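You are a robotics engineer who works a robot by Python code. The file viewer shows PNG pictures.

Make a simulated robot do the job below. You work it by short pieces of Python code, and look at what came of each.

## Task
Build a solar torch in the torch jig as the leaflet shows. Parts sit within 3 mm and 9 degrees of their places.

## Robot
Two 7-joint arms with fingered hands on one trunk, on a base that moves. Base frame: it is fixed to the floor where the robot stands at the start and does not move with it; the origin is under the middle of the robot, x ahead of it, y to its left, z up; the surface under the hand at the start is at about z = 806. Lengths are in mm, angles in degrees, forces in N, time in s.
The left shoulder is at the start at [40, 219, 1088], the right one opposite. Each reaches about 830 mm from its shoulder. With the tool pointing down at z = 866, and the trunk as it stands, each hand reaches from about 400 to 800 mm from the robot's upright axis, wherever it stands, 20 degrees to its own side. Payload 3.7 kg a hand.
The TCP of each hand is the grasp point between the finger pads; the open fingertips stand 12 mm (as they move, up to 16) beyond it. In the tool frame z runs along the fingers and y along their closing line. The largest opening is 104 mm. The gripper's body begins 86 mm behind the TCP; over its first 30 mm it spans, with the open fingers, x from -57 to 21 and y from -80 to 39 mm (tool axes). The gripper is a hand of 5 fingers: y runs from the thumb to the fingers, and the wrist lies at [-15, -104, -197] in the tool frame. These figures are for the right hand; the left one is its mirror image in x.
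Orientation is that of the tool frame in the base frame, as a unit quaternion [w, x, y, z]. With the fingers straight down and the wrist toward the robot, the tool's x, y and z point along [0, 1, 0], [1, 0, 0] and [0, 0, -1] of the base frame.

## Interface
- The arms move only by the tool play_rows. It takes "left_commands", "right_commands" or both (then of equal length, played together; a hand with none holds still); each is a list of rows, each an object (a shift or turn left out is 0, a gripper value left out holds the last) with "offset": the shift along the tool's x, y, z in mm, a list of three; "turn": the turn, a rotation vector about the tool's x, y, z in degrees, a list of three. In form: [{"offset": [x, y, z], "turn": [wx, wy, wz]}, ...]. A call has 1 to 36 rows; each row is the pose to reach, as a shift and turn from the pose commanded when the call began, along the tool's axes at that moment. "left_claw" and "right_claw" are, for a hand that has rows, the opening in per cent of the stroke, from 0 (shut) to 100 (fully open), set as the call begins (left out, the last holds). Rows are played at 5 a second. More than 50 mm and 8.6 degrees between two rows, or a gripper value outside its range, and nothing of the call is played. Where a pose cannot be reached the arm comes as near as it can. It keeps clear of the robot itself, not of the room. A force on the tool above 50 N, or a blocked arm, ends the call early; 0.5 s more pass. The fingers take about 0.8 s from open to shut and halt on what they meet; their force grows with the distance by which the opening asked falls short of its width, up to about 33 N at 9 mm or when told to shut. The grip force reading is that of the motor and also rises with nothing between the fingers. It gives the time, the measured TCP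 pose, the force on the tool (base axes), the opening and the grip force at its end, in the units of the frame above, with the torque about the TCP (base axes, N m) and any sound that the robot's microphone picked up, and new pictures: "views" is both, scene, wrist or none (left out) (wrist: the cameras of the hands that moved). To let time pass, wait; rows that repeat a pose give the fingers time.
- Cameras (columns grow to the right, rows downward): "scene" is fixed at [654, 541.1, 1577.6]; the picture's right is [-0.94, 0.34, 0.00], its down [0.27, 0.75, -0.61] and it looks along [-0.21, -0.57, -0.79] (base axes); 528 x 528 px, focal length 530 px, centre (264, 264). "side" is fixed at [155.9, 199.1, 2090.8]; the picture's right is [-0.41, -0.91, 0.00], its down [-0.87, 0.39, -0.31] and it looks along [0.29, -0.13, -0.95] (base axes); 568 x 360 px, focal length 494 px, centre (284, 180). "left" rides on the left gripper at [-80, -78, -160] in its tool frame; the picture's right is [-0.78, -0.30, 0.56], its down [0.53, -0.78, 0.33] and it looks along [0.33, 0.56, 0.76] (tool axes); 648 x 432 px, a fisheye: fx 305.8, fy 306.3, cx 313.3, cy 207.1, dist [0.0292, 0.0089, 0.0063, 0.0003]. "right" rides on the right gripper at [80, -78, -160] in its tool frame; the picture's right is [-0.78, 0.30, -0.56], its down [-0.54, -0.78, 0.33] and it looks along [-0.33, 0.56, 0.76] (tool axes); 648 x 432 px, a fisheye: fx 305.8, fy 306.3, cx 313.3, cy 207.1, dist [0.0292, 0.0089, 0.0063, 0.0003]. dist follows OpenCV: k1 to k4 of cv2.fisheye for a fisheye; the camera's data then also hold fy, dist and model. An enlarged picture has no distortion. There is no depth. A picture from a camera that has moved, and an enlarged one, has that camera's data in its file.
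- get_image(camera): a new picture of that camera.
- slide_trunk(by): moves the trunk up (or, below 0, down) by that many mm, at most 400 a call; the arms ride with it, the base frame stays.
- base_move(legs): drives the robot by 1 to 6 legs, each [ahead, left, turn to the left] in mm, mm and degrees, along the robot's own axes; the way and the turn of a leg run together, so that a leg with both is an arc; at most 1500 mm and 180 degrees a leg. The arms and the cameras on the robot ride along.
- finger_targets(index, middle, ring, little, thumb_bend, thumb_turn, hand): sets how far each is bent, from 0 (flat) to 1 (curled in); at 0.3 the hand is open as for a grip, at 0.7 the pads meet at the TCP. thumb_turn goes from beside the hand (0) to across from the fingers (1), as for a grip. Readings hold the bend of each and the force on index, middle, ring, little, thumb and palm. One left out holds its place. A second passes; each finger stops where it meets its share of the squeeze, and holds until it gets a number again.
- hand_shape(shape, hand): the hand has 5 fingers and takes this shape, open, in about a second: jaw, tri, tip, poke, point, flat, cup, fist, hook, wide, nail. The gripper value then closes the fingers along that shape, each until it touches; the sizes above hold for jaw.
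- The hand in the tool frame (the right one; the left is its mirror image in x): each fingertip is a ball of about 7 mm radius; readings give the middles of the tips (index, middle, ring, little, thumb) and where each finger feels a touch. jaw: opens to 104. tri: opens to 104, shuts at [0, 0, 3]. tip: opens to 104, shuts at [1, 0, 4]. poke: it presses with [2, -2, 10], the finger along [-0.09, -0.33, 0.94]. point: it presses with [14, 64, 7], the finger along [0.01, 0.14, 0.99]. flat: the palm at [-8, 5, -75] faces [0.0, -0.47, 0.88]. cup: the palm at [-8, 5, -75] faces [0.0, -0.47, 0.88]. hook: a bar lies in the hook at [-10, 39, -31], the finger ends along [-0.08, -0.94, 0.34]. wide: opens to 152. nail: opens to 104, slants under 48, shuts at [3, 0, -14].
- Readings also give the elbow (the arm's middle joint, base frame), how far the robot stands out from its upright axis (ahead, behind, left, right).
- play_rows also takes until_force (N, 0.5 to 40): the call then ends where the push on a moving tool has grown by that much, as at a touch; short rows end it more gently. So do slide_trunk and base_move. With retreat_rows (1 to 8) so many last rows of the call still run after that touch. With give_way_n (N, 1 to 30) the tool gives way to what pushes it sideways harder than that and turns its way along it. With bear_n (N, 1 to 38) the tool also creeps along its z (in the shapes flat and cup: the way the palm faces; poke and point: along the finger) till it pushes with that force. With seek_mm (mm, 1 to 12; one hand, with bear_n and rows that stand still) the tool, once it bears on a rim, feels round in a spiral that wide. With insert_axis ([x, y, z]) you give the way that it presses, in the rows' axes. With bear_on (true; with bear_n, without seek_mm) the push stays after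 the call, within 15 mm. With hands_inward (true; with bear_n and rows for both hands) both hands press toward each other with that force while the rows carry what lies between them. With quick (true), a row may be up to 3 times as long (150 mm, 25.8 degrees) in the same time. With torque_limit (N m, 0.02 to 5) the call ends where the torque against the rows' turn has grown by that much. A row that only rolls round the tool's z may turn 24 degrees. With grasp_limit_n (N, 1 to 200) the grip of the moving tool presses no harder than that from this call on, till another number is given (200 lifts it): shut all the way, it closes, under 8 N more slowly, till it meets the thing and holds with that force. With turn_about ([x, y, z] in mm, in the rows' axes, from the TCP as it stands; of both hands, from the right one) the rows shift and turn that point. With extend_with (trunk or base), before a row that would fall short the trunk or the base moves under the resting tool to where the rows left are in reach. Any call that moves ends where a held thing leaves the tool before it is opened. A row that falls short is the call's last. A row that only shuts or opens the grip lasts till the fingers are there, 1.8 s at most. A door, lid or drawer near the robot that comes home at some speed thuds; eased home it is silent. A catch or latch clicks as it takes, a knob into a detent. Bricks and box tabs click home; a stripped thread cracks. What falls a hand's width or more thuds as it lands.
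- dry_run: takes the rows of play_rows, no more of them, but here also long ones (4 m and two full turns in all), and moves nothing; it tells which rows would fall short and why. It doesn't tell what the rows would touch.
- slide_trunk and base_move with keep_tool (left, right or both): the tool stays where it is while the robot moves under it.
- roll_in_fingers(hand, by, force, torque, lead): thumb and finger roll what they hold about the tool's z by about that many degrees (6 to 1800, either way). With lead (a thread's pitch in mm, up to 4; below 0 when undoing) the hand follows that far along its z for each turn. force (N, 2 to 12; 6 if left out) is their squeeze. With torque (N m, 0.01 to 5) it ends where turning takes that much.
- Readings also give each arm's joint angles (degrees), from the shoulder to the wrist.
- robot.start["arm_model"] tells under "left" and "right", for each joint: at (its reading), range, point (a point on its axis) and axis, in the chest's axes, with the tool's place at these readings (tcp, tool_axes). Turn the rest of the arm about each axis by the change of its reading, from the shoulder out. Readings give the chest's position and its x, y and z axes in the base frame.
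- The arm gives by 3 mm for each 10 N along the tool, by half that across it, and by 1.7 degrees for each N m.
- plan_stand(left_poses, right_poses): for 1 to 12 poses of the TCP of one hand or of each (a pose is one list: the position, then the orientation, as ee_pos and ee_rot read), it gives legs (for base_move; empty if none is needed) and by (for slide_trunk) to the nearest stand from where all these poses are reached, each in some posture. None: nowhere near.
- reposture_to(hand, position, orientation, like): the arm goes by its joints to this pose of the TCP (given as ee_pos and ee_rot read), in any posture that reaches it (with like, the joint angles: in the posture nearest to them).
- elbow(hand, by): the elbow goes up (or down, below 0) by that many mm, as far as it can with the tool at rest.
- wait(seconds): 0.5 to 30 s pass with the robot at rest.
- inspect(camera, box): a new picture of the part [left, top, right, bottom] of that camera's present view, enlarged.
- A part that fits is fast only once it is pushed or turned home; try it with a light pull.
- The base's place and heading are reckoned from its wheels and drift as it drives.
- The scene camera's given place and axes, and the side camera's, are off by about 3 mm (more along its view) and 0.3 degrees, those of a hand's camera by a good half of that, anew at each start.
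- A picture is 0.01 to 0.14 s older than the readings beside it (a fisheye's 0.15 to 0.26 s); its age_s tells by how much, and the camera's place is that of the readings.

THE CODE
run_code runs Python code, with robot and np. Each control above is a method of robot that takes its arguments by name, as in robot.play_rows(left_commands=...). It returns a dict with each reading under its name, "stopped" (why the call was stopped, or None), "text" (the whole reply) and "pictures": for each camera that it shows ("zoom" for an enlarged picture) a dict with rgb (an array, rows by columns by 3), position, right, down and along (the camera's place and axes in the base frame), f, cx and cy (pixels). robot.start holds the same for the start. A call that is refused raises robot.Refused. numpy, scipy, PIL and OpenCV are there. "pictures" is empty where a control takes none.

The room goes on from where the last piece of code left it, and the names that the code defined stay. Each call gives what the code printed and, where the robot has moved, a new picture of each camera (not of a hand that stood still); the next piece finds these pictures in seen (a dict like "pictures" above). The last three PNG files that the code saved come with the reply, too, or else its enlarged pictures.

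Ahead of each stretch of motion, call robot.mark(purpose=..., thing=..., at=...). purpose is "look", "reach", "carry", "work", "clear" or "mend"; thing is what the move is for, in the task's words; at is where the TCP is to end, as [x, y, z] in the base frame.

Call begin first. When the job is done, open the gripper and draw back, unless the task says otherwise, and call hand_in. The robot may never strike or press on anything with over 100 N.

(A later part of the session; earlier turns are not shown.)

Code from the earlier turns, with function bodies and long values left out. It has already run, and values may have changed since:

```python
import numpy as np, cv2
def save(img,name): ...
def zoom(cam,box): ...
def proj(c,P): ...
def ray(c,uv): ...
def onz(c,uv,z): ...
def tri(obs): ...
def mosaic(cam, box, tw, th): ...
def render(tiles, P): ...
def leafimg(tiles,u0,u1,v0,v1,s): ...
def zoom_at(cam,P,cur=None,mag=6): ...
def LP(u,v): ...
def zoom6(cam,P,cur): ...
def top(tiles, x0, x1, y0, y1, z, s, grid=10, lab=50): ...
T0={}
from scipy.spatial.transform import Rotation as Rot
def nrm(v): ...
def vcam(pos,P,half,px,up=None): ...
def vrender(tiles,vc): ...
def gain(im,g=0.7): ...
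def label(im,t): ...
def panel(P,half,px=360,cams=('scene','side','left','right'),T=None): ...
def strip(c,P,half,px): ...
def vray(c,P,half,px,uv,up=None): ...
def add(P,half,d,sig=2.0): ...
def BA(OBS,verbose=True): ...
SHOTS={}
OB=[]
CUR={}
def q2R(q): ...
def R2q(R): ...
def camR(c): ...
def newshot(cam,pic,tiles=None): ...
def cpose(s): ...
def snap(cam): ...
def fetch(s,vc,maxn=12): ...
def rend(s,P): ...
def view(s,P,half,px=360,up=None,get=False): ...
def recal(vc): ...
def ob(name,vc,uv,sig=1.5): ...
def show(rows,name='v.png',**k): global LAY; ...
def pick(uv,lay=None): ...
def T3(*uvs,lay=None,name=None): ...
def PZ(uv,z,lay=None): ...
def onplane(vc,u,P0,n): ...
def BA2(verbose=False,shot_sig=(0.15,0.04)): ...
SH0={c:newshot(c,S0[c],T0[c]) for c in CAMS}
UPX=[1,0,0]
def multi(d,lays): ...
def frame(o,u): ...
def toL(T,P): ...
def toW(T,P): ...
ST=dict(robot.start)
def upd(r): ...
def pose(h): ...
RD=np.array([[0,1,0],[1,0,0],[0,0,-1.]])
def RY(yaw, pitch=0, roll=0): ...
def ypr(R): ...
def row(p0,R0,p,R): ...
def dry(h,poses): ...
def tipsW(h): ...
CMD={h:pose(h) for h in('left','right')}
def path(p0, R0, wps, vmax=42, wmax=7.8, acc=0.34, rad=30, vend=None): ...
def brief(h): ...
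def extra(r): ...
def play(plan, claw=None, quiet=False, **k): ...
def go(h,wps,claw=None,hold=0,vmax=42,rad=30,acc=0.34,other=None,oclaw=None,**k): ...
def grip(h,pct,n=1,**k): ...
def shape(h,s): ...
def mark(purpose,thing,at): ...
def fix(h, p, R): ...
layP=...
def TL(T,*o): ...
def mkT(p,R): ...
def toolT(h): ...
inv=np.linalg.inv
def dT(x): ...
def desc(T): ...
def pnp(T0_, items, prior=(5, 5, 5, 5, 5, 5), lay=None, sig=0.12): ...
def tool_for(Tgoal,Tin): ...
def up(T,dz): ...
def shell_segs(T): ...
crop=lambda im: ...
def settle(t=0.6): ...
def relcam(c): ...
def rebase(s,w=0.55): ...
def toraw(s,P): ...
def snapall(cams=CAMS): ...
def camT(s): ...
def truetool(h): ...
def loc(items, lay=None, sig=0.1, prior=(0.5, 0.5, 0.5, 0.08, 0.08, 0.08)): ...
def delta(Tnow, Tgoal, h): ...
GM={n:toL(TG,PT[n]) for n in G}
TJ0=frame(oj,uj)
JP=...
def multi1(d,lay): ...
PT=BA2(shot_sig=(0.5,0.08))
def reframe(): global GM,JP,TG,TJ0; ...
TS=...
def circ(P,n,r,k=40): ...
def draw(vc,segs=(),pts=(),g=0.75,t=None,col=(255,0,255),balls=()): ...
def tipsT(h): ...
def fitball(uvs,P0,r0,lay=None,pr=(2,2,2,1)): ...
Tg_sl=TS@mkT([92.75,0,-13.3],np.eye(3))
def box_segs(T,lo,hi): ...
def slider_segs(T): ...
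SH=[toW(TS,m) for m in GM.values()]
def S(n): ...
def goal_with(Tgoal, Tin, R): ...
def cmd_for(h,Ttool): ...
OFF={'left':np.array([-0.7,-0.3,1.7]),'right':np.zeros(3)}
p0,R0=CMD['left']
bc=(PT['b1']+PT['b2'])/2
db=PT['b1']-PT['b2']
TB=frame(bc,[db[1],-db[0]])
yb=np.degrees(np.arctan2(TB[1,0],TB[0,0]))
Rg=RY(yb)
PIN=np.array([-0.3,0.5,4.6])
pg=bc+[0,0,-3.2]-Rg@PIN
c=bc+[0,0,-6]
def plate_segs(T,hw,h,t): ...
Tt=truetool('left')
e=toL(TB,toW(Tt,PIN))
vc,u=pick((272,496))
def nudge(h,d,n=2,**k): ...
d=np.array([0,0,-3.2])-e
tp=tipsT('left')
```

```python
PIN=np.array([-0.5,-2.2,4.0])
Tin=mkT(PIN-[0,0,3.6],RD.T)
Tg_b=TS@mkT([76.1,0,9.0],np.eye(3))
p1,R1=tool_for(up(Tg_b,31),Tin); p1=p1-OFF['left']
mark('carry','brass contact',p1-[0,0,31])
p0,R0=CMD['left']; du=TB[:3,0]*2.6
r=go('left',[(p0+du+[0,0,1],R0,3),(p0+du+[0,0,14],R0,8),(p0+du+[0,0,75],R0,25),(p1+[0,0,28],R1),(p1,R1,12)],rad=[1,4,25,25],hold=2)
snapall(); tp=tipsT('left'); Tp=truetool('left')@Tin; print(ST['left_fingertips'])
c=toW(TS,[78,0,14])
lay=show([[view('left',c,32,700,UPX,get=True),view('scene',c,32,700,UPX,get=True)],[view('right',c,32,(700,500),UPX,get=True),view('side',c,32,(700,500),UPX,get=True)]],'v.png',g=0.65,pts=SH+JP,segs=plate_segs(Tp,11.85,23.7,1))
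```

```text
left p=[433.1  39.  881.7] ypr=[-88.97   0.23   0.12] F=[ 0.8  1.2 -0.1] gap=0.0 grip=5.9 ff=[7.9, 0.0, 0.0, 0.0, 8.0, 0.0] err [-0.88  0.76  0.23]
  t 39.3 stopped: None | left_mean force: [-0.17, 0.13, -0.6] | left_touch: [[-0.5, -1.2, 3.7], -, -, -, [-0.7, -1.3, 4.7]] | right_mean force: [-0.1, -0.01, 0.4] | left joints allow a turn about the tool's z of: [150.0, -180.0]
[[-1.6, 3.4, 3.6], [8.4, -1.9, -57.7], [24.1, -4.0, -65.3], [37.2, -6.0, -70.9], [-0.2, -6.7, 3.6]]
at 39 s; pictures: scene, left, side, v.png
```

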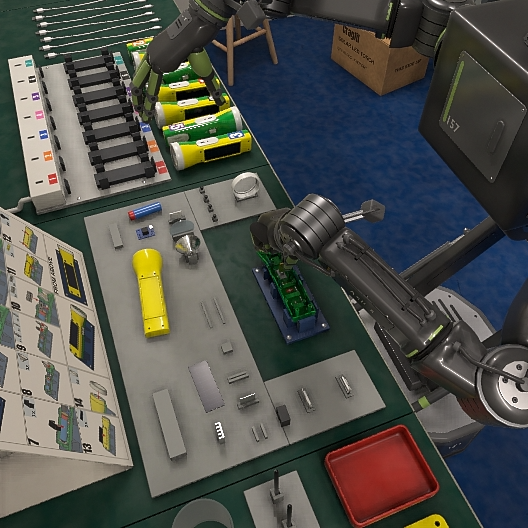

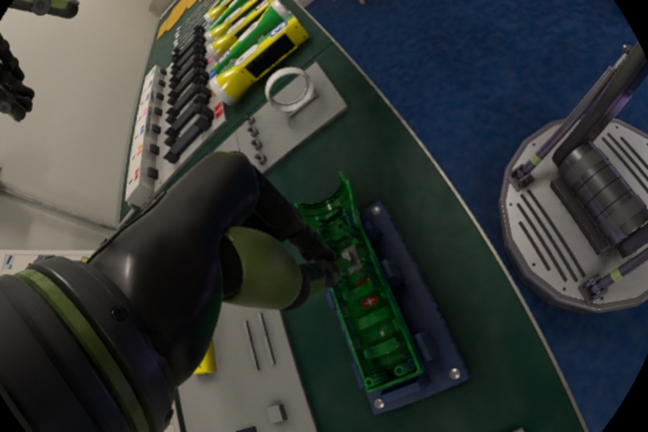

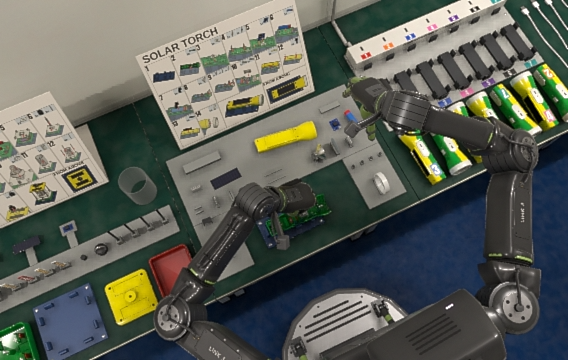

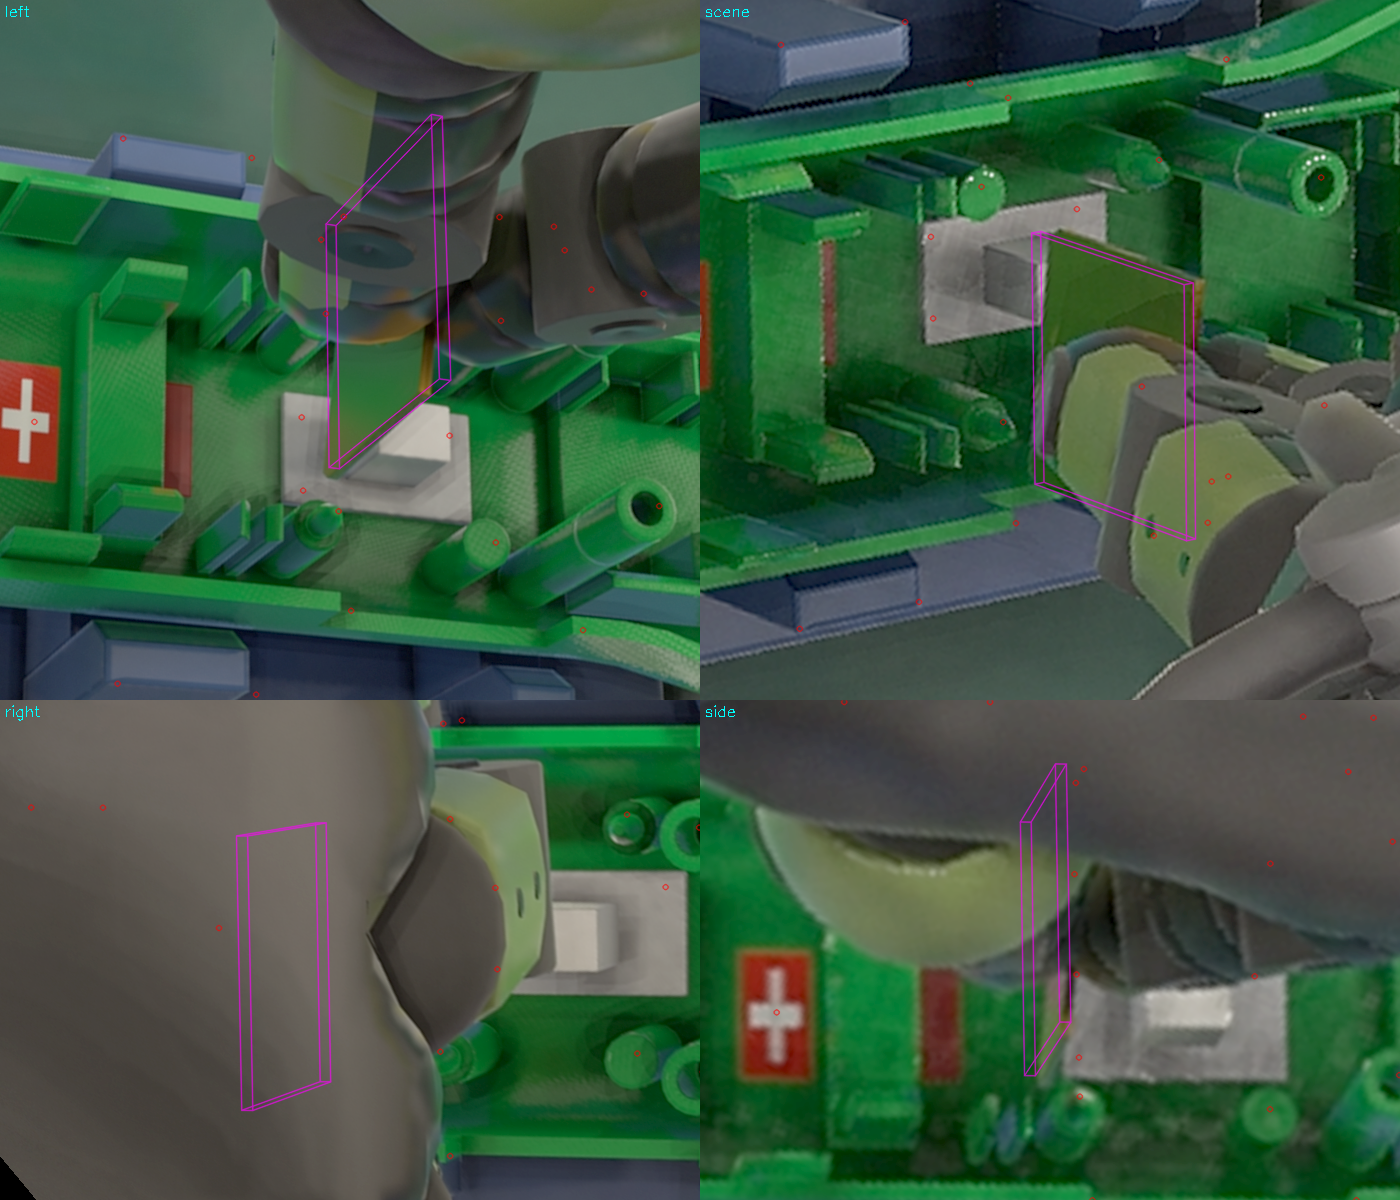

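```python
loc([(S('plus'),(26,420)),(S('fn'),(646,508)),(S('postn'),(485,541)),(PT['Bnor'],(110,680)),(PT['Bnof'],(247,690)),(PT['Bfof'],(243,153)),(PT['Bfor'],(114,133))])
Tt=truetool('left'); print('true-cmd',Tt[:3,3]-CMD['left'][0]); Tp=Tt@Tin
cs=[toW(Tp,(0,a*11.85,b)) for a in(-1,1) for b in(0,-23.7)]
lay=show([[view('left',toW(Tp,[0,-9,-12]),12,(460,520),UPX),view('scene',toW(Tp,[0,2,-12]),15,(460,520),UPX),view('side',toW(Tp,[0,-9,-12]),12,(460,520),UPX)]],'v.png',g=0.6,pts=cs)
```

```text
loc left [-0.23 -0.53 -0.09  0.1  -0.01 -0.09] res [0.16 0.53 0.17 0.22 0.14 0.22 0.26]
true-cmd [-1.24 -0.84  1.03]
at 39 s; pictures: v.png
```

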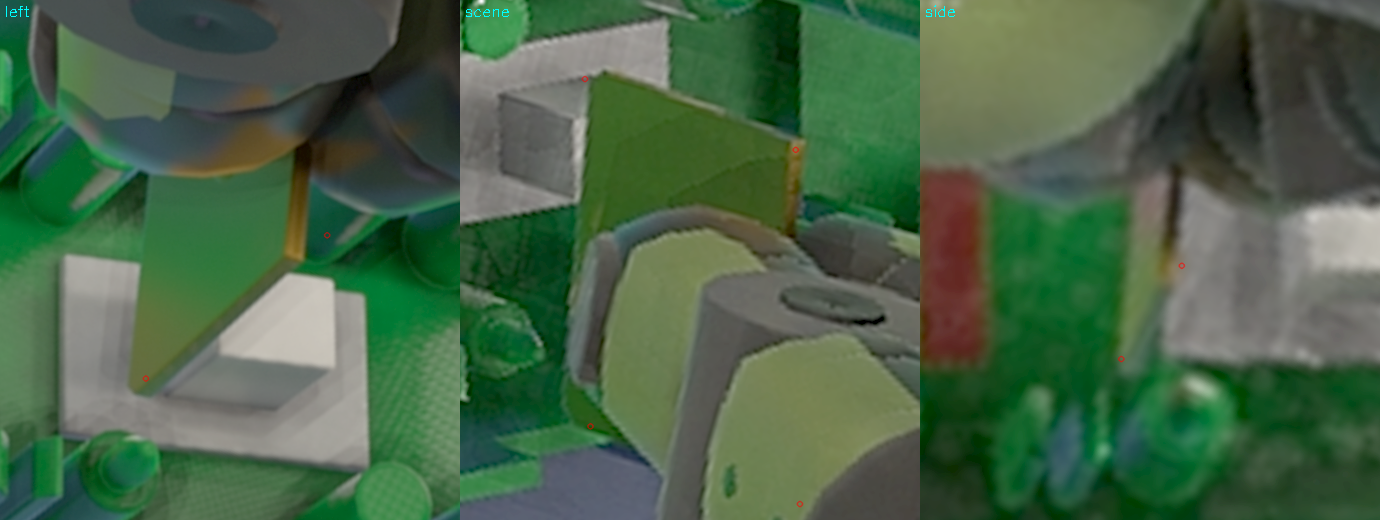

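```python
for hh in (22.7,23.7,24.7):
    Tn=pnp(Tp,[((0,-11.85,0),(295,259)),((0,-11.85,-hh),(139,392)),((0,11.85,0),(797,144)),((-0.5,11.85,-hh),(590,76)),((-0.5,-11.85,-hh),(562,417)),((0,-11.85,0),(1165,275)),((0,-11.85,-hh),(1124,368))],prior=(3,3,2,8,8,8))
    print(hh,desc(inv(TS)@Tn),toL(TS,toW(Tn,[(0,-11.85,-hh),(0,11.85,-hh)])).ravel())
```

```text
pnp d [ 0.7  -0.29 -2.88  0.5  -1.43 -5.21] sd [0.14 0.08 0.19 0.27 0.34 0.47] res [0.03 0.19 0.27 0.35 0.57 0.39 0.2 ]
22.7 p=[77.34 -0.75 36.46] rot=[ 0.39 -1.28 -5.2 ] [ 76.78 -12.42  13.67  78.93  11.19  13.86]
pnp d [ 0.53 -0.29 -2.38  0.64 -2.17 -5.15] sd [0.12 0.08 0.18 0.26 0.28 0.38] res [0.2  0.22 0.08 0.46 0.36 0.28 0.11]
23.7 p=[77.17 -0.75 36.97] rot=[ 0.54 -2.02 -5.14] [ 76.96 -12.37  13.15  79.08  11.24  13.41]
pnp d [ 0.31 -0.27 -1.79  0.63 -2.91 -5.03] sd [0.13 0.09 0.2  0.27 0.27 0.41] res [0.43 0.29 0.17 0.57 0.25 0.18 0.14]
24.7 p=[76.95 -0.73 37.55] rot=[ 0.52 -2.76 -5.02] [ 77.12 -12.36  12.75  79.19  11.24  13.01]
at 39 s; pictures: none, as the robot has not moved
```

```python
HB=23.5
Tn=pnp(Tp,[((0,-11.85,0),(295,259)),((0,-11.85,-HB),(139,392)),((0,11.85,0),(797,144)),((-0.5,11.85,-HB),(590,76)),((-0.5,-11.85,-HB),(562,417)),((0,-11.85,0),(1165,275)),((0,-11.85,-HB),(1124,368))],prior=(3,3,2,8,8,8))
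Tin=inv(Tt)@Tn; Tg_b=TS@mkT([76.1,0,-14.7+HB],np.eye(3))
p1,R1=delta(Tn,up(Tg_b,15.5),'left'); print(p1-CMD['left'][0],ypr(R1))
r=go('left',[(p1,R1,5)],hold=2)
snapall(['left','scene']); Tp=truetool('left')@Tin
RIB=[toW(TS,(u_,v_,-0.8)) for u_ in(74.45,77.75) for v_ in(-13.5,-9.5,9.5,13.5)]
c=toW(TS,[78,0,4])
lay=show([[view('left',c,26,(700,700),UPX,get=True),view('scene',c,22,(700,700),UPX,get=True)]],'v.png',g=0.6,pts=SH+RIB+[toW(Tp,(0,a*11.85,b)) for a in(-1,1) for b in(0,-HB)])
```

```text
pnp d [ 0.57 -0.3  -2.48  0.63 -2.02 -5.17] sd [0.12 0.08 0.18 0.26 0.29 0.39] res [0.16 0.21 0.11 0.44 0.39 0.31 0.13]
[  1.     1.1  -12.62] [-83.86   1.83  -0.27]
left p=[433.6  38.8 870.4] ypr=[-84.16   1.85  -0.36] F=[ 0.7  0.  -0.7] gap=0.0 grip=6.2 ff=[7.7, 0.0, 0.0, 0.1, 7.9, 0.0] err [-1.38 -0.54  1.55]
  t 40.6 stopped: None | left_mean force: [0.33, -0.12, -0.18] | left_touch: [[-1.0, -1.3, 3.7], -, -, -, [-1.0, -2.2, 4.1]] | right_mean force: [-0.12, -0.09, -0.16] | left joints allow a turn about the tool's z of: [160.0, -200.0]
at 41 s; pictures: scene, left, side, v.png
```

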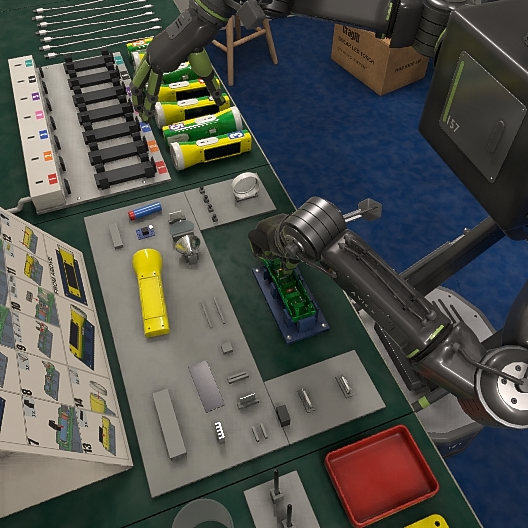

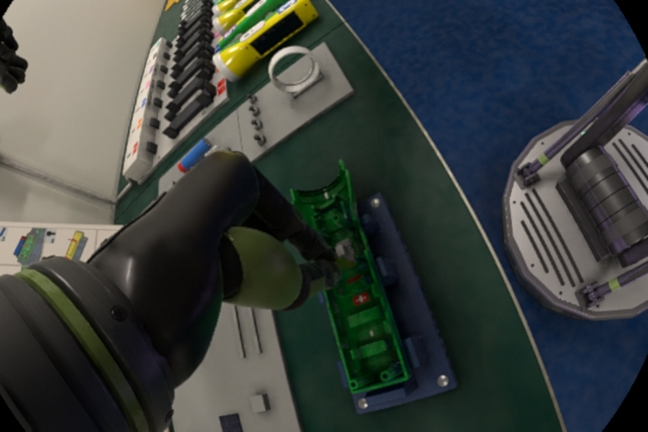

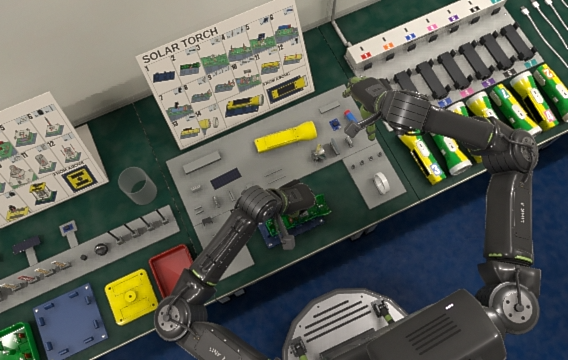

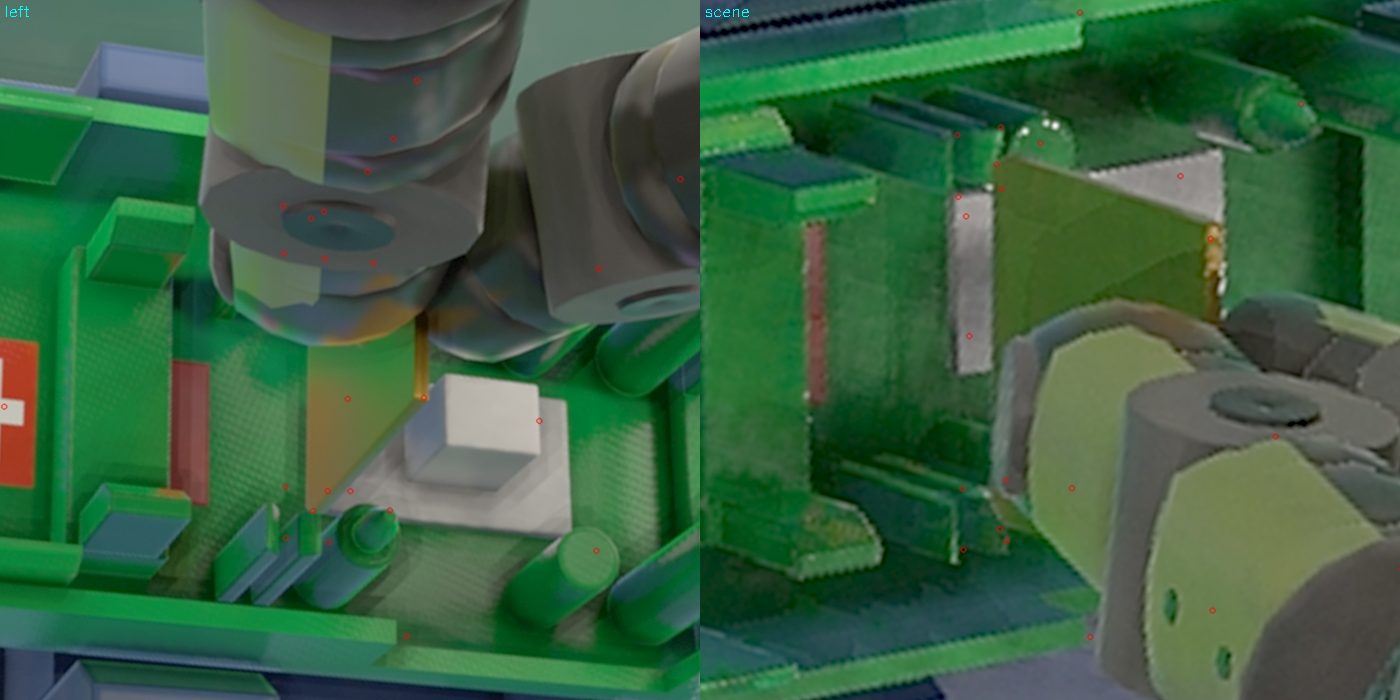

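```python
def Sv(v): return TS[:3,:3]@np.array(v,float)
p0,R0=CMD['left']; p1=p0+Sv([-0.55,0,0])
r=go('left',[(p1+[0,0,-0.5],R0,1),(p1+[0,0,-5],R0,1.8),(p1+[0,0,-17],R0,3)],rad=0.3,until_force=3.0,hold=1)
print('went',pose('left')[0]-p0)
snapall(['left','scene']); Tp=truetool('left')@Tin
lay=show([[view('left',c,26,(700,600),UPX,get=True),view('scene',c,22,(700,600),UPX,get=True)]],'v.png',g=0.6,pts=SH+RIB+[toW(Tg_b,(0,a*11.85,b)) for a in(-1,1) for b in(0,-HB)])
```

```text
left p=[434.   38.5 867.9] ypr=[-84.04   1.73  -0.14] F=[ 0.  -0.2  0.9] gap=0.0 grip=6.1 ff=[8.4, 0.0, 0.0, 0.0, 8.2, 0.1] err [-0.97 -1.39 16.05]
  t 41.9 stopped: stopped in row 4 (left hand): the force on the tool changed by as much as was asked; the commanded pose now lies on the row's line, as far along as the tool got | left_touch: [[-0.2, -0.9, 4.8], -, -, -, [-1.2, -1.5, 4.4]] | left joints allow a turn about the tool's z of: [160.0, -200.0] | stopped in row 4 (left hand): the force on the tool changed by as much as was asked; the commanded pose now lies on the row's line, as far along as the tool got
went [-0.98 -0.84 -0.95]
at 42 s; pictures: scene, side, v.png
```

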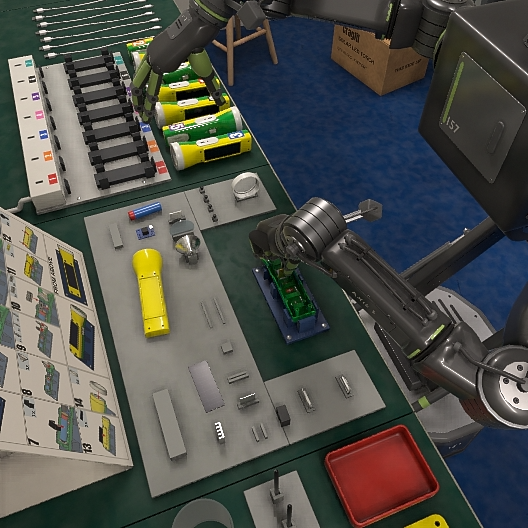

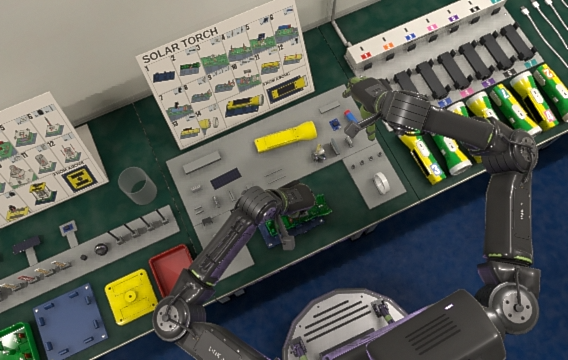

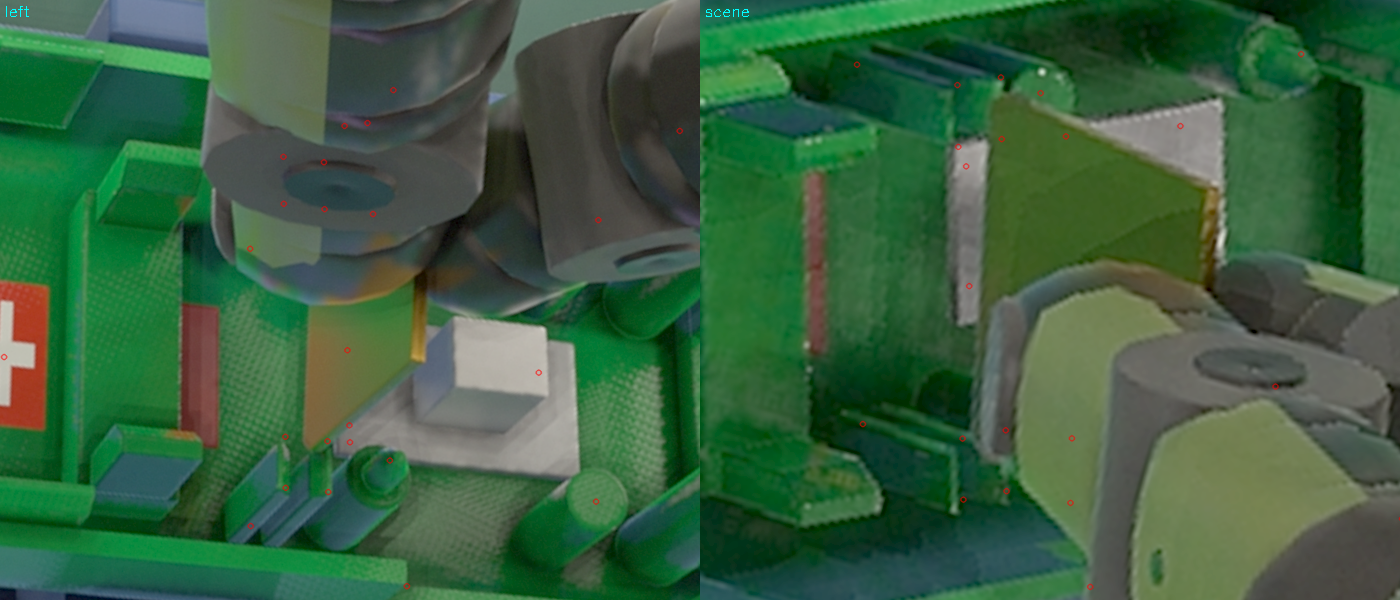

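```python
_loc=loc
def loc(items,**k):
    _loc(items,**k)
    for h in('left','right'):
        if h in CUR and np.any(CUR[h]['d']) and 'cmd' in CUR[h] and CUR[h]['cmd'][h] is CMD[h]:
            OFF[h]=truetool(h)[:3,3]-CMD[h][0]; print('OFF',h,OFF[h])
loc([(S('postn'),(597,499)),(S('nnr'),(406,584)),(S('plus'),(5,351))])
Tt=truetool('left'); Tp=Tt@Tin
for uv in [(283,447),(283,497),(325,452),(325,500),(950,87),(950,143),(997,82),(952,440),(955,510)]: print(toL(TS,PZ(uv,TS[2,3]-0.8)),end=' ')
Tn=pnp(Tp,[((0,-11.85,0),(419,360)),((0,-11.85,-HB),(310,446)),((0,11.85,0),(1210,189)),((-0.5,11.85,-HB),(992,97))],prior=(2,2,1,8,3,3))
print(desc(inv(TS)@Tn),toL(TS,toW(Tn,[(0,-11.85,-HB),(0,11.85,-HB)])).ravel())
```

```text
loc left [ 0.16 -0.05  0.14 -0.01  0.02 -0.07] res [0.06 0.12 0.17]
OFF left [-0.47 -0.4   0.42]
[ 74.24 -10.61  -0.82] [ 74.21 -14.51  -0.81] [ 77.51 -10.66  -0.82] [ 77.47 -14.42  -0.81] [73.95 13.44 -0.89] [73.88  9.82 -0.88] [77.51 13.22 -0.9 ] [73.66 -9.47 -0.82] [ 73.8  -14.07  -0.81] pnp d [-0.3  -0.22  0.77  3.88 -0.04  0.02] sd [0.15 0.1  0.23 0.4  0.33 0.44] res [0.18 0.23 0.18 0.22]
p=[76.21 -0.39 23.49] rot=[ 4.   -0.31 -0.15] [ 76.31 -10.57  -0.78  76.37  13.07   0.88]
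at 42 s; pictures: none, as the robot has not moved
```

```python
layK=lay
snapall(['side','right'])
c2=toW(TS,[76,-10,2])
lay=show([[view('side',c2,13,(460,520),UPX,get=True),view('left',c2,11,(460,520),UPX),view('scene',toW(TS,[76,9,0]),11,(460,520),UPX)]],'v.png',g=0.6,pts=RIB)
```

```text
at 42 s; pictures: v.png
```

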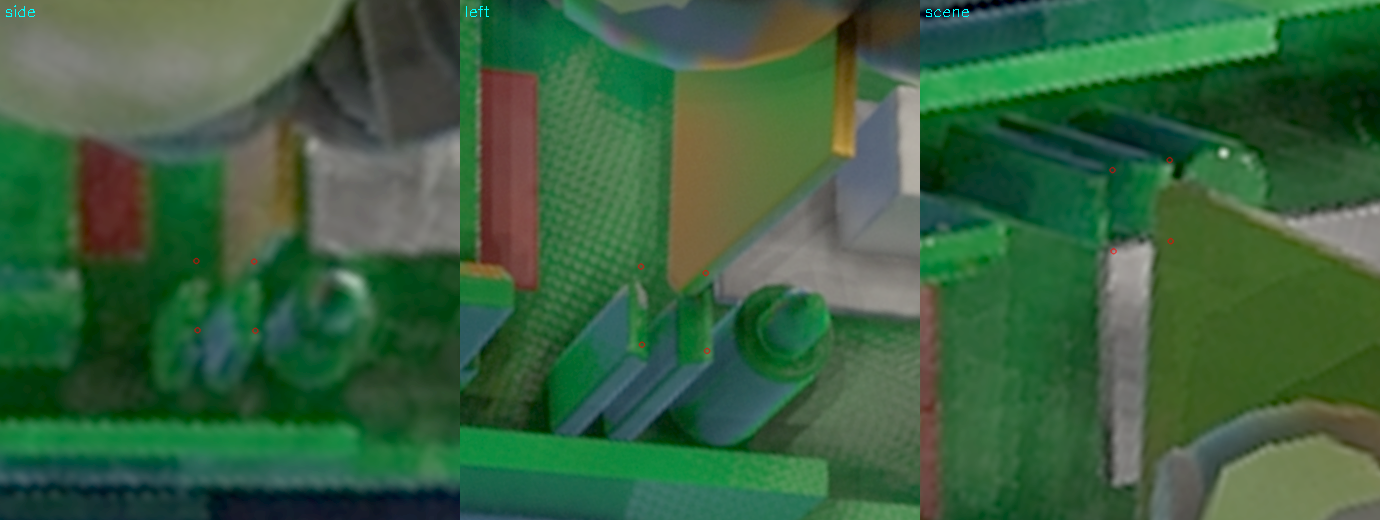

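```python
Tg_b=TS@mkT([75.7,-0.2,-14.7+HB],Rot.from_euler('z',1.2,degrees=True).as_matrix())
mark('work','brass contact',toW(Tg_b,[0,0,0]))
p1,R1=delta(Tn,up(Tg_b,14.8),'left'); print(p1-CMD['left'][0],ypr(R1))
p0,R0=CMD['left']; Rm=Rot.from_rotvec(0.5*Rot.from_matrix(R1@R0.T).as_rotvec()).as_matrix()@R0
rows=[((p0+p1)/2+[0,0,0.4],Rm),(p1,R1),(p1,R1)]+path(p1,R1,[(p1+[0,0,-4],R1,1.3),(p1+[0,0,-16],R1,3)],rad=0.3)
r=play({'left':rows+rows[-1:]},until_force=3.0)
snapall(['left','scene']); 
lay=show([[view('left',c,26,(700,600),UPX,get=True),view('scene',c,22,(700,600),UPX,get=True)]],'v.png',g=0.6,pts=SH+RIB+[toW(Tg_b,(0,a*11.85,b)) for a in(-1,1) for b in(0,-HB)])
```

```text
[0.41 0.53 0.01] [-82.84   2.38  -4.1 ]
left p=[435.2  38.8 856.7] ypr=[-82.52   2.68  -4.07] F=[-0.6  0.3  1.6] gap=0.0 grip=6.5 ff=[8.5, 0.1, 0.0, 0.1, 8.4, 0.0] err [ 0.79 -0.23  4.79]
  t 44.9 stopped: stopped in row 12 (left hand): the force on the tool changed by as much as was asked; the commanded pose now lies on the row's line, as far along as the tool got | left_touch: [[-1.1, -0.1, 3.8], -, -, -, [-1.2, -1.5, 3.7]] | left joints allow a turn about the tool's z of: [150.0, -180.0] | stopped in row 12 (left hand): the force on the tool changed by as much as was asked; the commanded pose now lies on the row's line, as far along as the tool got
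at 45 s; pictures: scene, left, side, v.png
```

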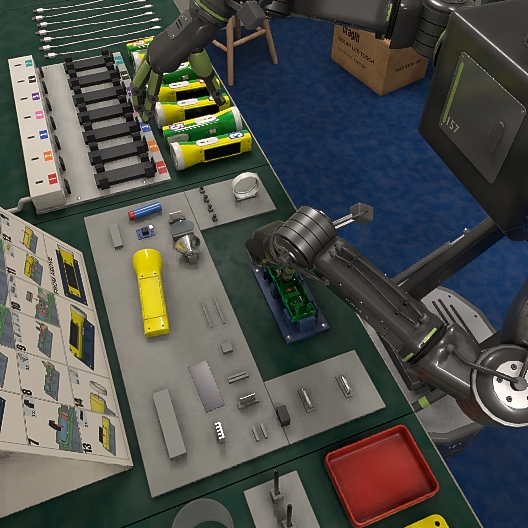

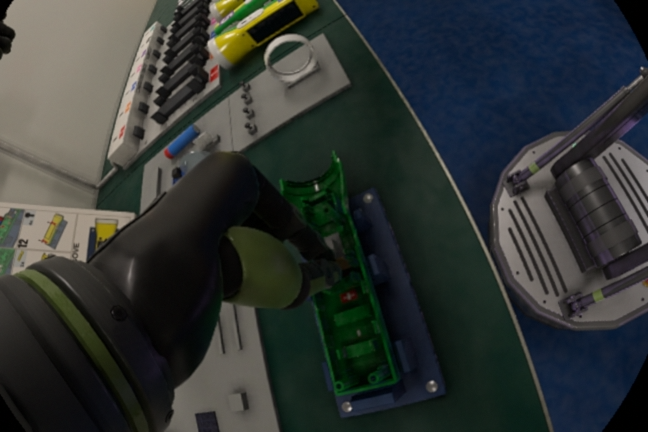

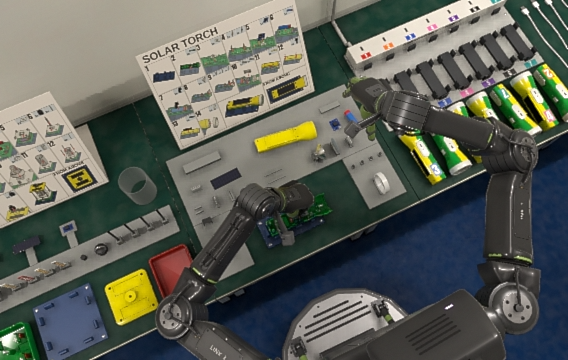

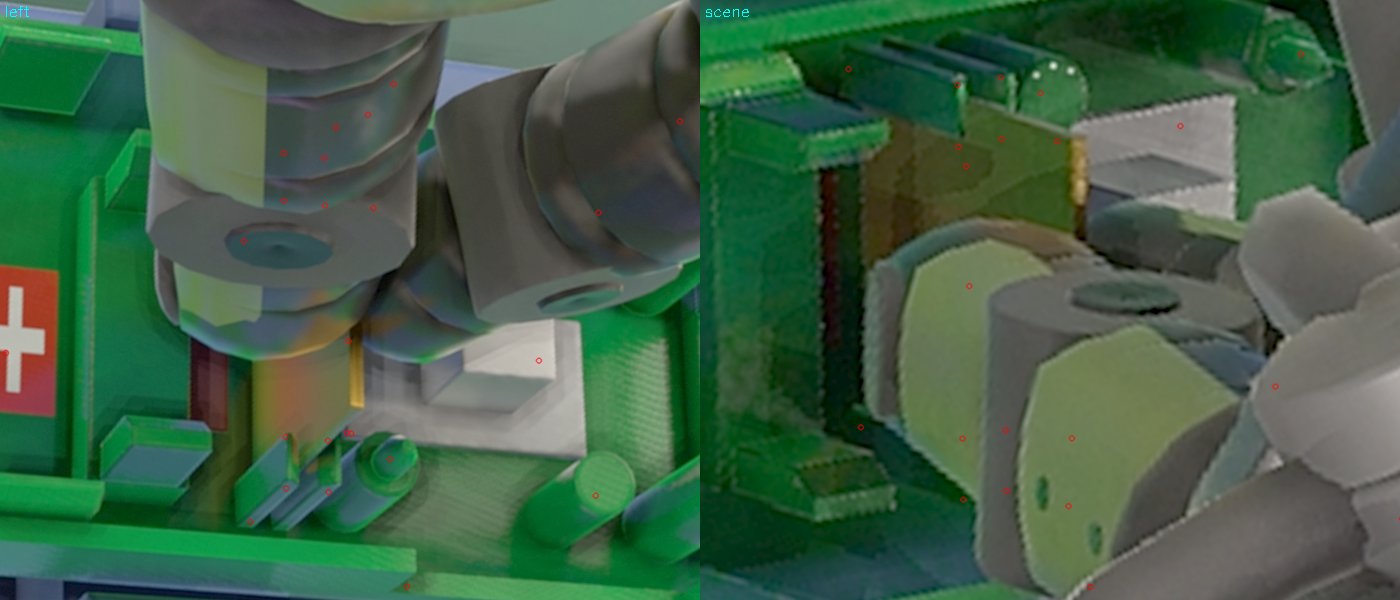

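```python
mark('clear','brass contact',CMD['left'][0]+[0,0,45])
grip('left',9,n=2)
snapall(['left','scene','side']); 
lay=show([[view('left',toW(TS,[84,0,0]),34,(700,640),UPX,get=True),view('scene',toW(TS,[70,0,0]),34,(700,640),UPX,get=True)]],'v.png',g=0.6,pts=SH+JP+[toW(Tg_b,(0,a*11.85,0)) for a in(-1,1)])
```

```text
left p=[435.2  39.1 856.2] ypr=[-82.52   2.69  -4.19] F=[0.2 0.3 0.3] gap=9.8 grip=0.1 ff=[0.0, 0.0, 0.0, 0.0, 0.0, 0.0] err [ 0.   0.3 -0.5]
  t 46.4 stopped: None | left_mean force: [-0.25, -0.09, 0.51] | right_mean force: [0.11, 0.29, 0.17] | left joints allow a turn about the tool's z of: [150.0, -180.0]
at 46 s; pictures: scene, left, side, v.png
```

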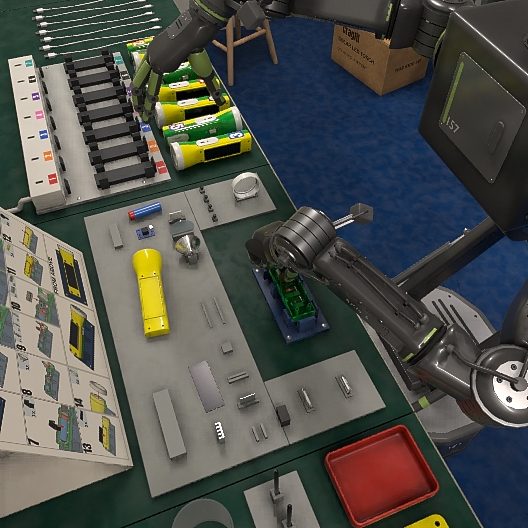

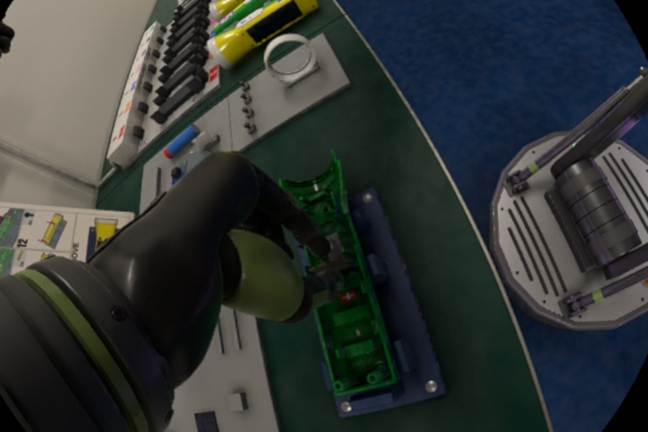

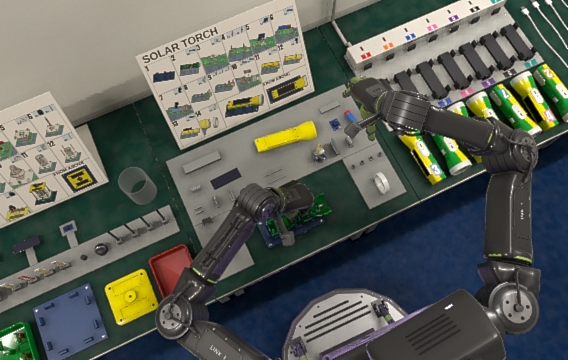

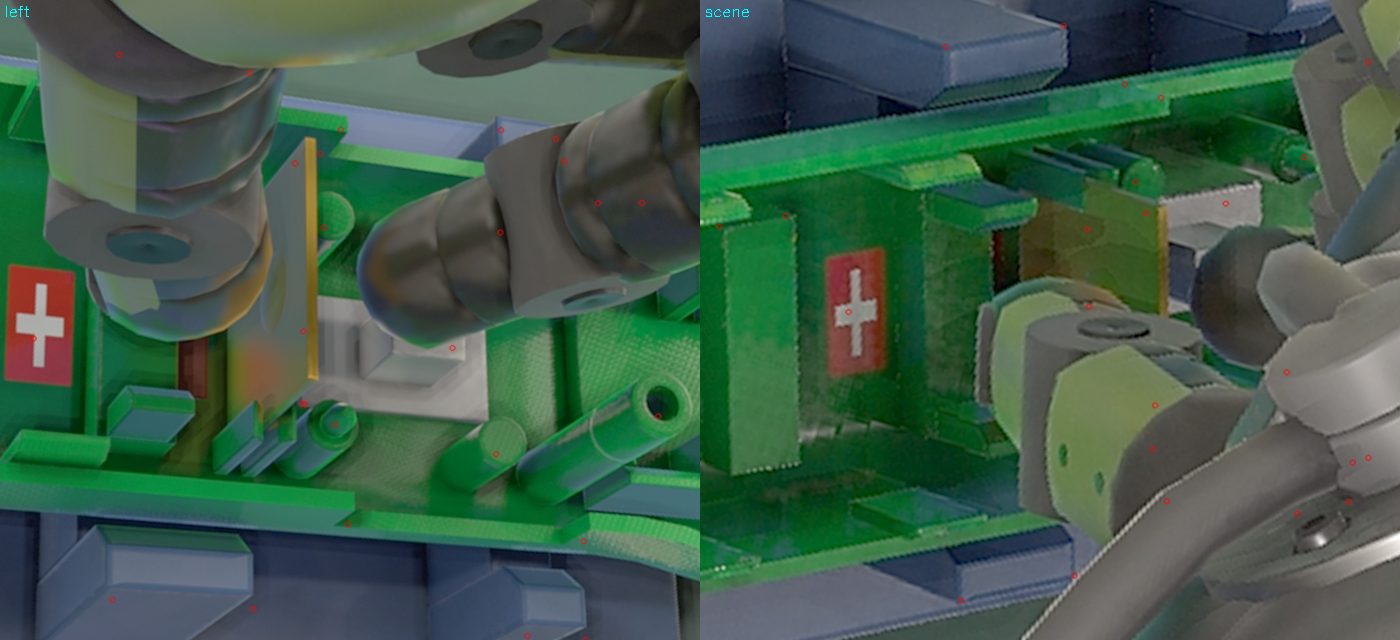

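```python
loc([(PT['Bnor'],(112,588)),(PT['Bnof'],(253,594)),(PT['Cnor'],(528,622)),(PT['Cnof'],(585,625)),(PT['Cfor'],(500,117))])
def reshell(d,lay=None,prior=(2,0.3,0.15,0.1,0.1,0.2)):
    global TS,SH
    TS=pnp(TS,[(GM['g_'+k],uv) for k,l in d.items() for uv in l],prior=prior,lay=lay); SH=[toW(TS,m) for m in GM.values()]; print('shell in jig',desc(inv(TJ0)@TS))
reshell(dict(plus=[(40,324),(856,312)],postn=[(503,441)],fn=[(662,401)],nnr=[(353,511)],nfr=[(346,116),(1168,96)],postf=[(1143,178)],ribfr=[(725,224)],ribff=[(794,215)]))
P,r_=T3((311,139),(1163,206)); print('far top',toL(TS,P),r_); print('near top',toL(TS,PZ((313,379),P[2])))
```

```text
loc left [ 0.88 -0.37  0.03  0.05  0.11  0.06] res [0.22 0.09 0.09 0.1  0.03]
OFF left [-1.14  0.24 -1.4 ]
pnp d [ 0.68  0.15  0.06  0.02 -0.01 -0.05] sd [0.07 0.12 0.11 0.1  0.08 0.09] res [0.08 0.2  0.12 0.23 0.19 0.07 0.06 0.28 0.11 0.2 ]
shell in jig p=[ 2.78  0.83 16.91] rot=[ 0.19 -0.05 -0.43]
far top [76.02 12.33  9.78] [0.02 0.02]
near top [ 75.97 -11.47   9.86]
at 46 s; pictures: none, as the robot has not moved
```

```python
def addraw(P,half,d,sig=1.5):
    for c,l in d.items():
        vc=vcam(T0[c][0]['position'],P,half,360); s=SH0[c]
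        for n,uv in l.items(): OB.append((n,s['id'],ray(vc,np.array(uv,float))@s.get('Rr',s['R']),sig/vc['f']))
def triname(n):
    A_=np.zeros((3,3));b=np.zeros(3);L=[]
    for o in OB:
        if o[0]==n: p,R=cpose(SHOTS[o[1]]); d=R@o[2]; M=np.eye(3)-np.outer(d,d);A_+=M;b+=M@p; L.append((p,d))
    P=np.linalg.solve(A_,b); PT[n]=P; print(n,P,np.array([np.linalg.norm(np.cross(P-p,d)) for p,d in L])); return P
addraw([565,220,812],24,dict(scene=dict(k1=(188,96),k2=(189,276)),side=dict(k1=(195,82),k2=(202,253)),left=dict(k1=(169,62),k2=(174,228)),right=dict(k1=(218,61),k2=(45,108))))
multi1(dict(k1=[(669,576)],k2=[(674,830)]),layP)
k1,k2=triname('k1'),triname('k2')
kc=(k1+k2)/2; dk=k1-k2; TK=frame(kc,[dk[1],-dk[0]]); print(desc(TK))
Rg=RY(np.degrees(np.arctan2(TK[1,0],TK[0,0]))); PIN=np.array([-0.6,-1.6,3.9])
pg=kc+[0,0,-2.4]-Rg@PIN
p0,R0=CMD['left']
mark('reach','spring contact',pg)
r=go('left',[(p0+[0,0,45],R0,16),(pg+[-10,-10,66],Rg),(pg+[0,0,22]-OFF['left'],Rg,25),(pg-OFF['left'],Rg,8)],rad=[18,25,10],hold=2,claw=13)
snapall(['left','right','side']); tp=tipsT('left'); print(ST['left_fingertips'])
c=kc+[0,0,-6]
lay=show([[view('left',c,24,(700,600),UPX,get=True),view('right',c,24,(700,600),UPX,get=True)]],'v.png',g=0.7,pts=[k1,k2],balls=[(tp[0],7),(tp[4],8)])
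```

```text
k1 [574.92 220.84 831.19] [0.3  0.2  0.21 0.23 0.12]
k2 [551.31 220.35 831.56] [0.17 0.22 0.15 0.35 0.18]
p=[563.11 220.59 831.37] rot=[ -0.     0.   -88.81]
left p=[564.1 219.7 831.7] ypr=[-88.62  -0.11  -0.12] F=[ 0.8  0.6 -0.8] gap=13.9 grip=0.1 ff=[0.1, 0.0, 0.1, 0.0, 0.0, 0.0] err [-0.79  0.94 -2.58]
  t 49.6 stopped: None | left_mean force: [0.08, 0.06, 0.24] | right_mean force: [0.07, -0.23, -0.06] | left joints allow a turn about the tool's z of: [40.0, -230.0]
[[0.0, 13.9, 3.5], [9.1, -2.9, -46.9], [25.1, -7.0, -55.4], [37.1, -8.7, -62.5], [0.3, -15.5, 2.2]]
at 50 s; pictures: scene, left, side, v.png
```

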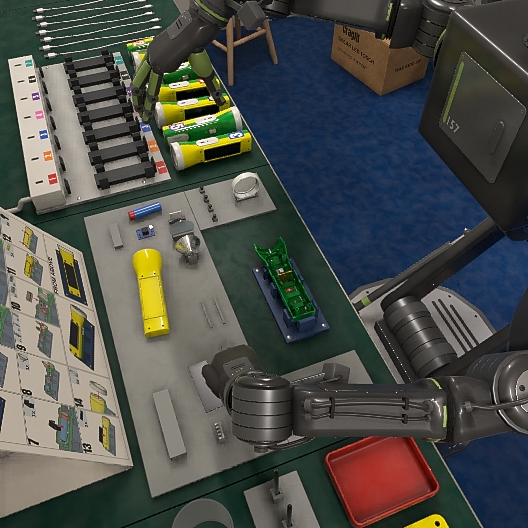

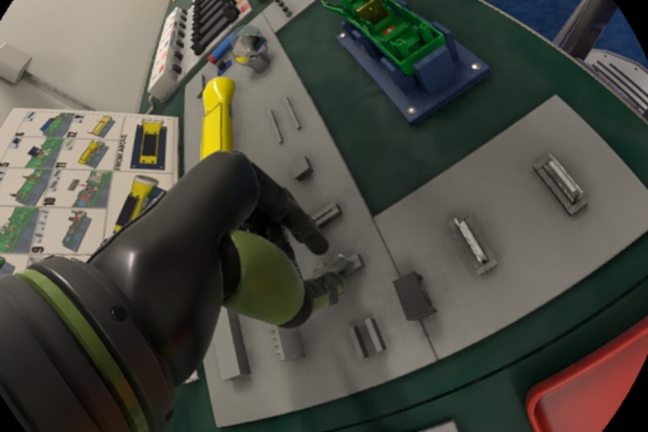

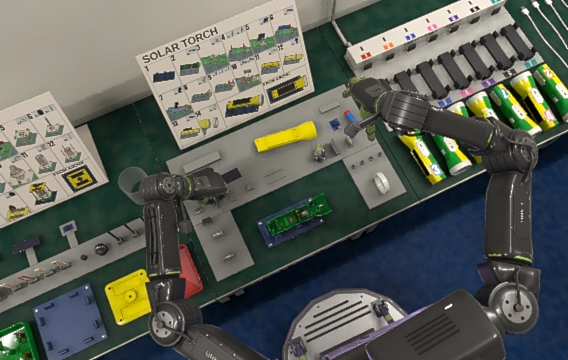

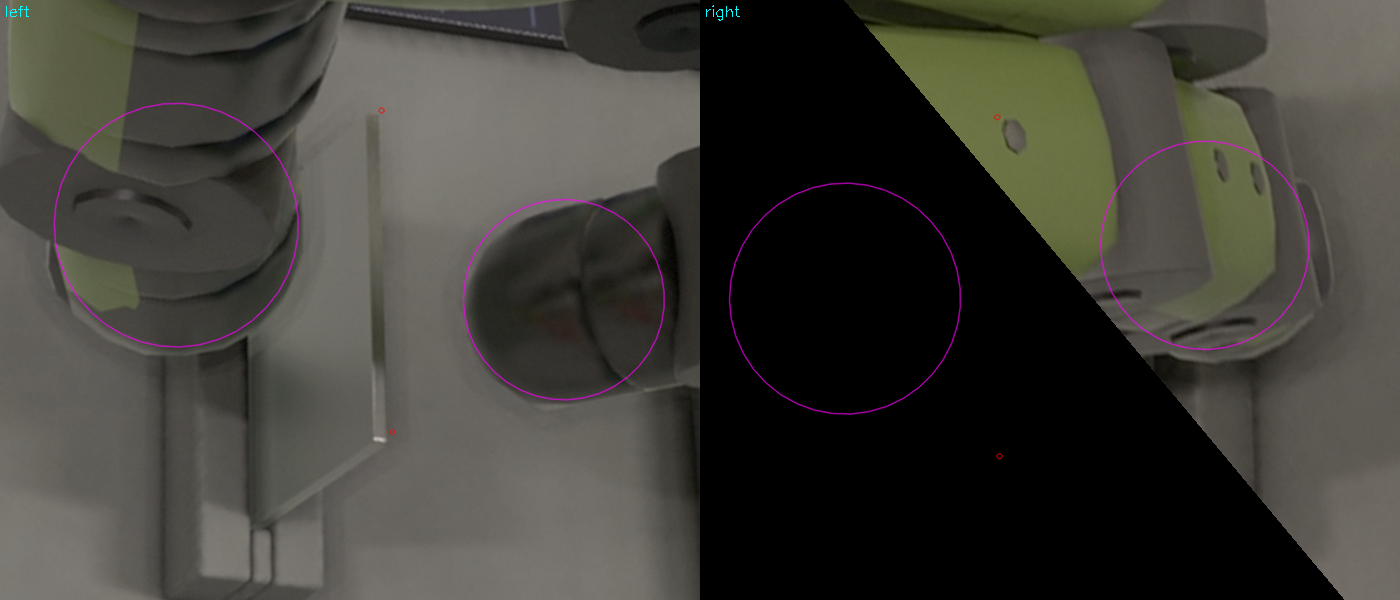

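```python
lib=r'''
def domes(cam,names=('j1','j2','j3','j4'),get=True):
    s=CUR[cam]; out=[]; vs=[]
    for n in names:
        uv=proj(s['pic'],toraw(s,PT[n])); h,w=s['pic']['rgb'].shape[:2]
        if not(6<uv[0]<w-6 and 6<uv[1]<h-6): continue
        vc=view(s,PT[n],7.5,120,UPX,get=get); im=cv2.GaussianBlur(vc['rgb'].astype(np.float32),(0,0),0.8)
        q=(im[...,0]+4)/(im[...,2]+4); ring=np.hypot(*(np.mgrid[:120,:120]-59.5))
        bg=np.median(q[(ring>46)&(ring<54)]); fg=np.median(q[ring<14])
        if not(bg<0.8 and fg>0.85): continue
        k,lab,st,ce=cv2.connectedComponentsWithStats((q>(bg+fg)/2).astype(np.uint8)); l=lab[60,60]
        if l==0: continue
        cn=max(cv2.findContours((lab==l).astype(np.uint8),cv2.RETR_EXTERNAL,cv2.CHAIN_APPROX_NONE)[0],key=len)
        if len(cn)<20: continue
        (x,y),(a,b),_=cv2.fitEllipse(cn); ar=cv2.contourArea(cn)/(np.pi*a*b/4)
        if not(56<max(a,b)<74 and 0.95<ar<1.05 and min(a,b)>0.85*max(a,b)*abs(vc['along'][2])): continue
        out.append((PT[n],vc,np.array([x+0.5,y+0.5]),n))
    print(cam,'domes',[(o[3],np.round((o[2]-60)/8,2).tolist()) for o in out]); return [(P,(vc,u)) for P,vc,u,n in out]
_pick=pick
def pick(uv,lay=None):
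    if isinstance(uv[0],dict): return uv
    return _pick(uv,lay)
'''
open('lib6.py','w').write(lib); exec(lib)
dm=domes('left'); domes('side'); domes('right')
loc([(k1,(372,114)),(k2,(380,439))]+dm)
Tt=truetool('left'); e=toL(TK,toW(Tt,PIN)); print('pinch point in plate frame',e)
```

```text
left domes [('j1', [-1.2, -0.47]), ('j2', [-1.68, -0.02]), ('j3', [-1.57, -0.33])]
side domes [('j1', [0.01, 0.08]), ('j3', [0.01, 0.25]), ('j4', [0.0, 0.32])]
right domes []
loc left [-0.74 -0.49 -0.91  0.06  0.01 -0.12] res [0.09 0.25 0.28 0.   0.19]
OFF left [-0.79  0.5  -1.15]
pinch point in plate frame [-0.23  0.34 -2.15]
at 50 s; pictures: 562_zoom.png, 563_zoom.png, 564_zoom.png
```

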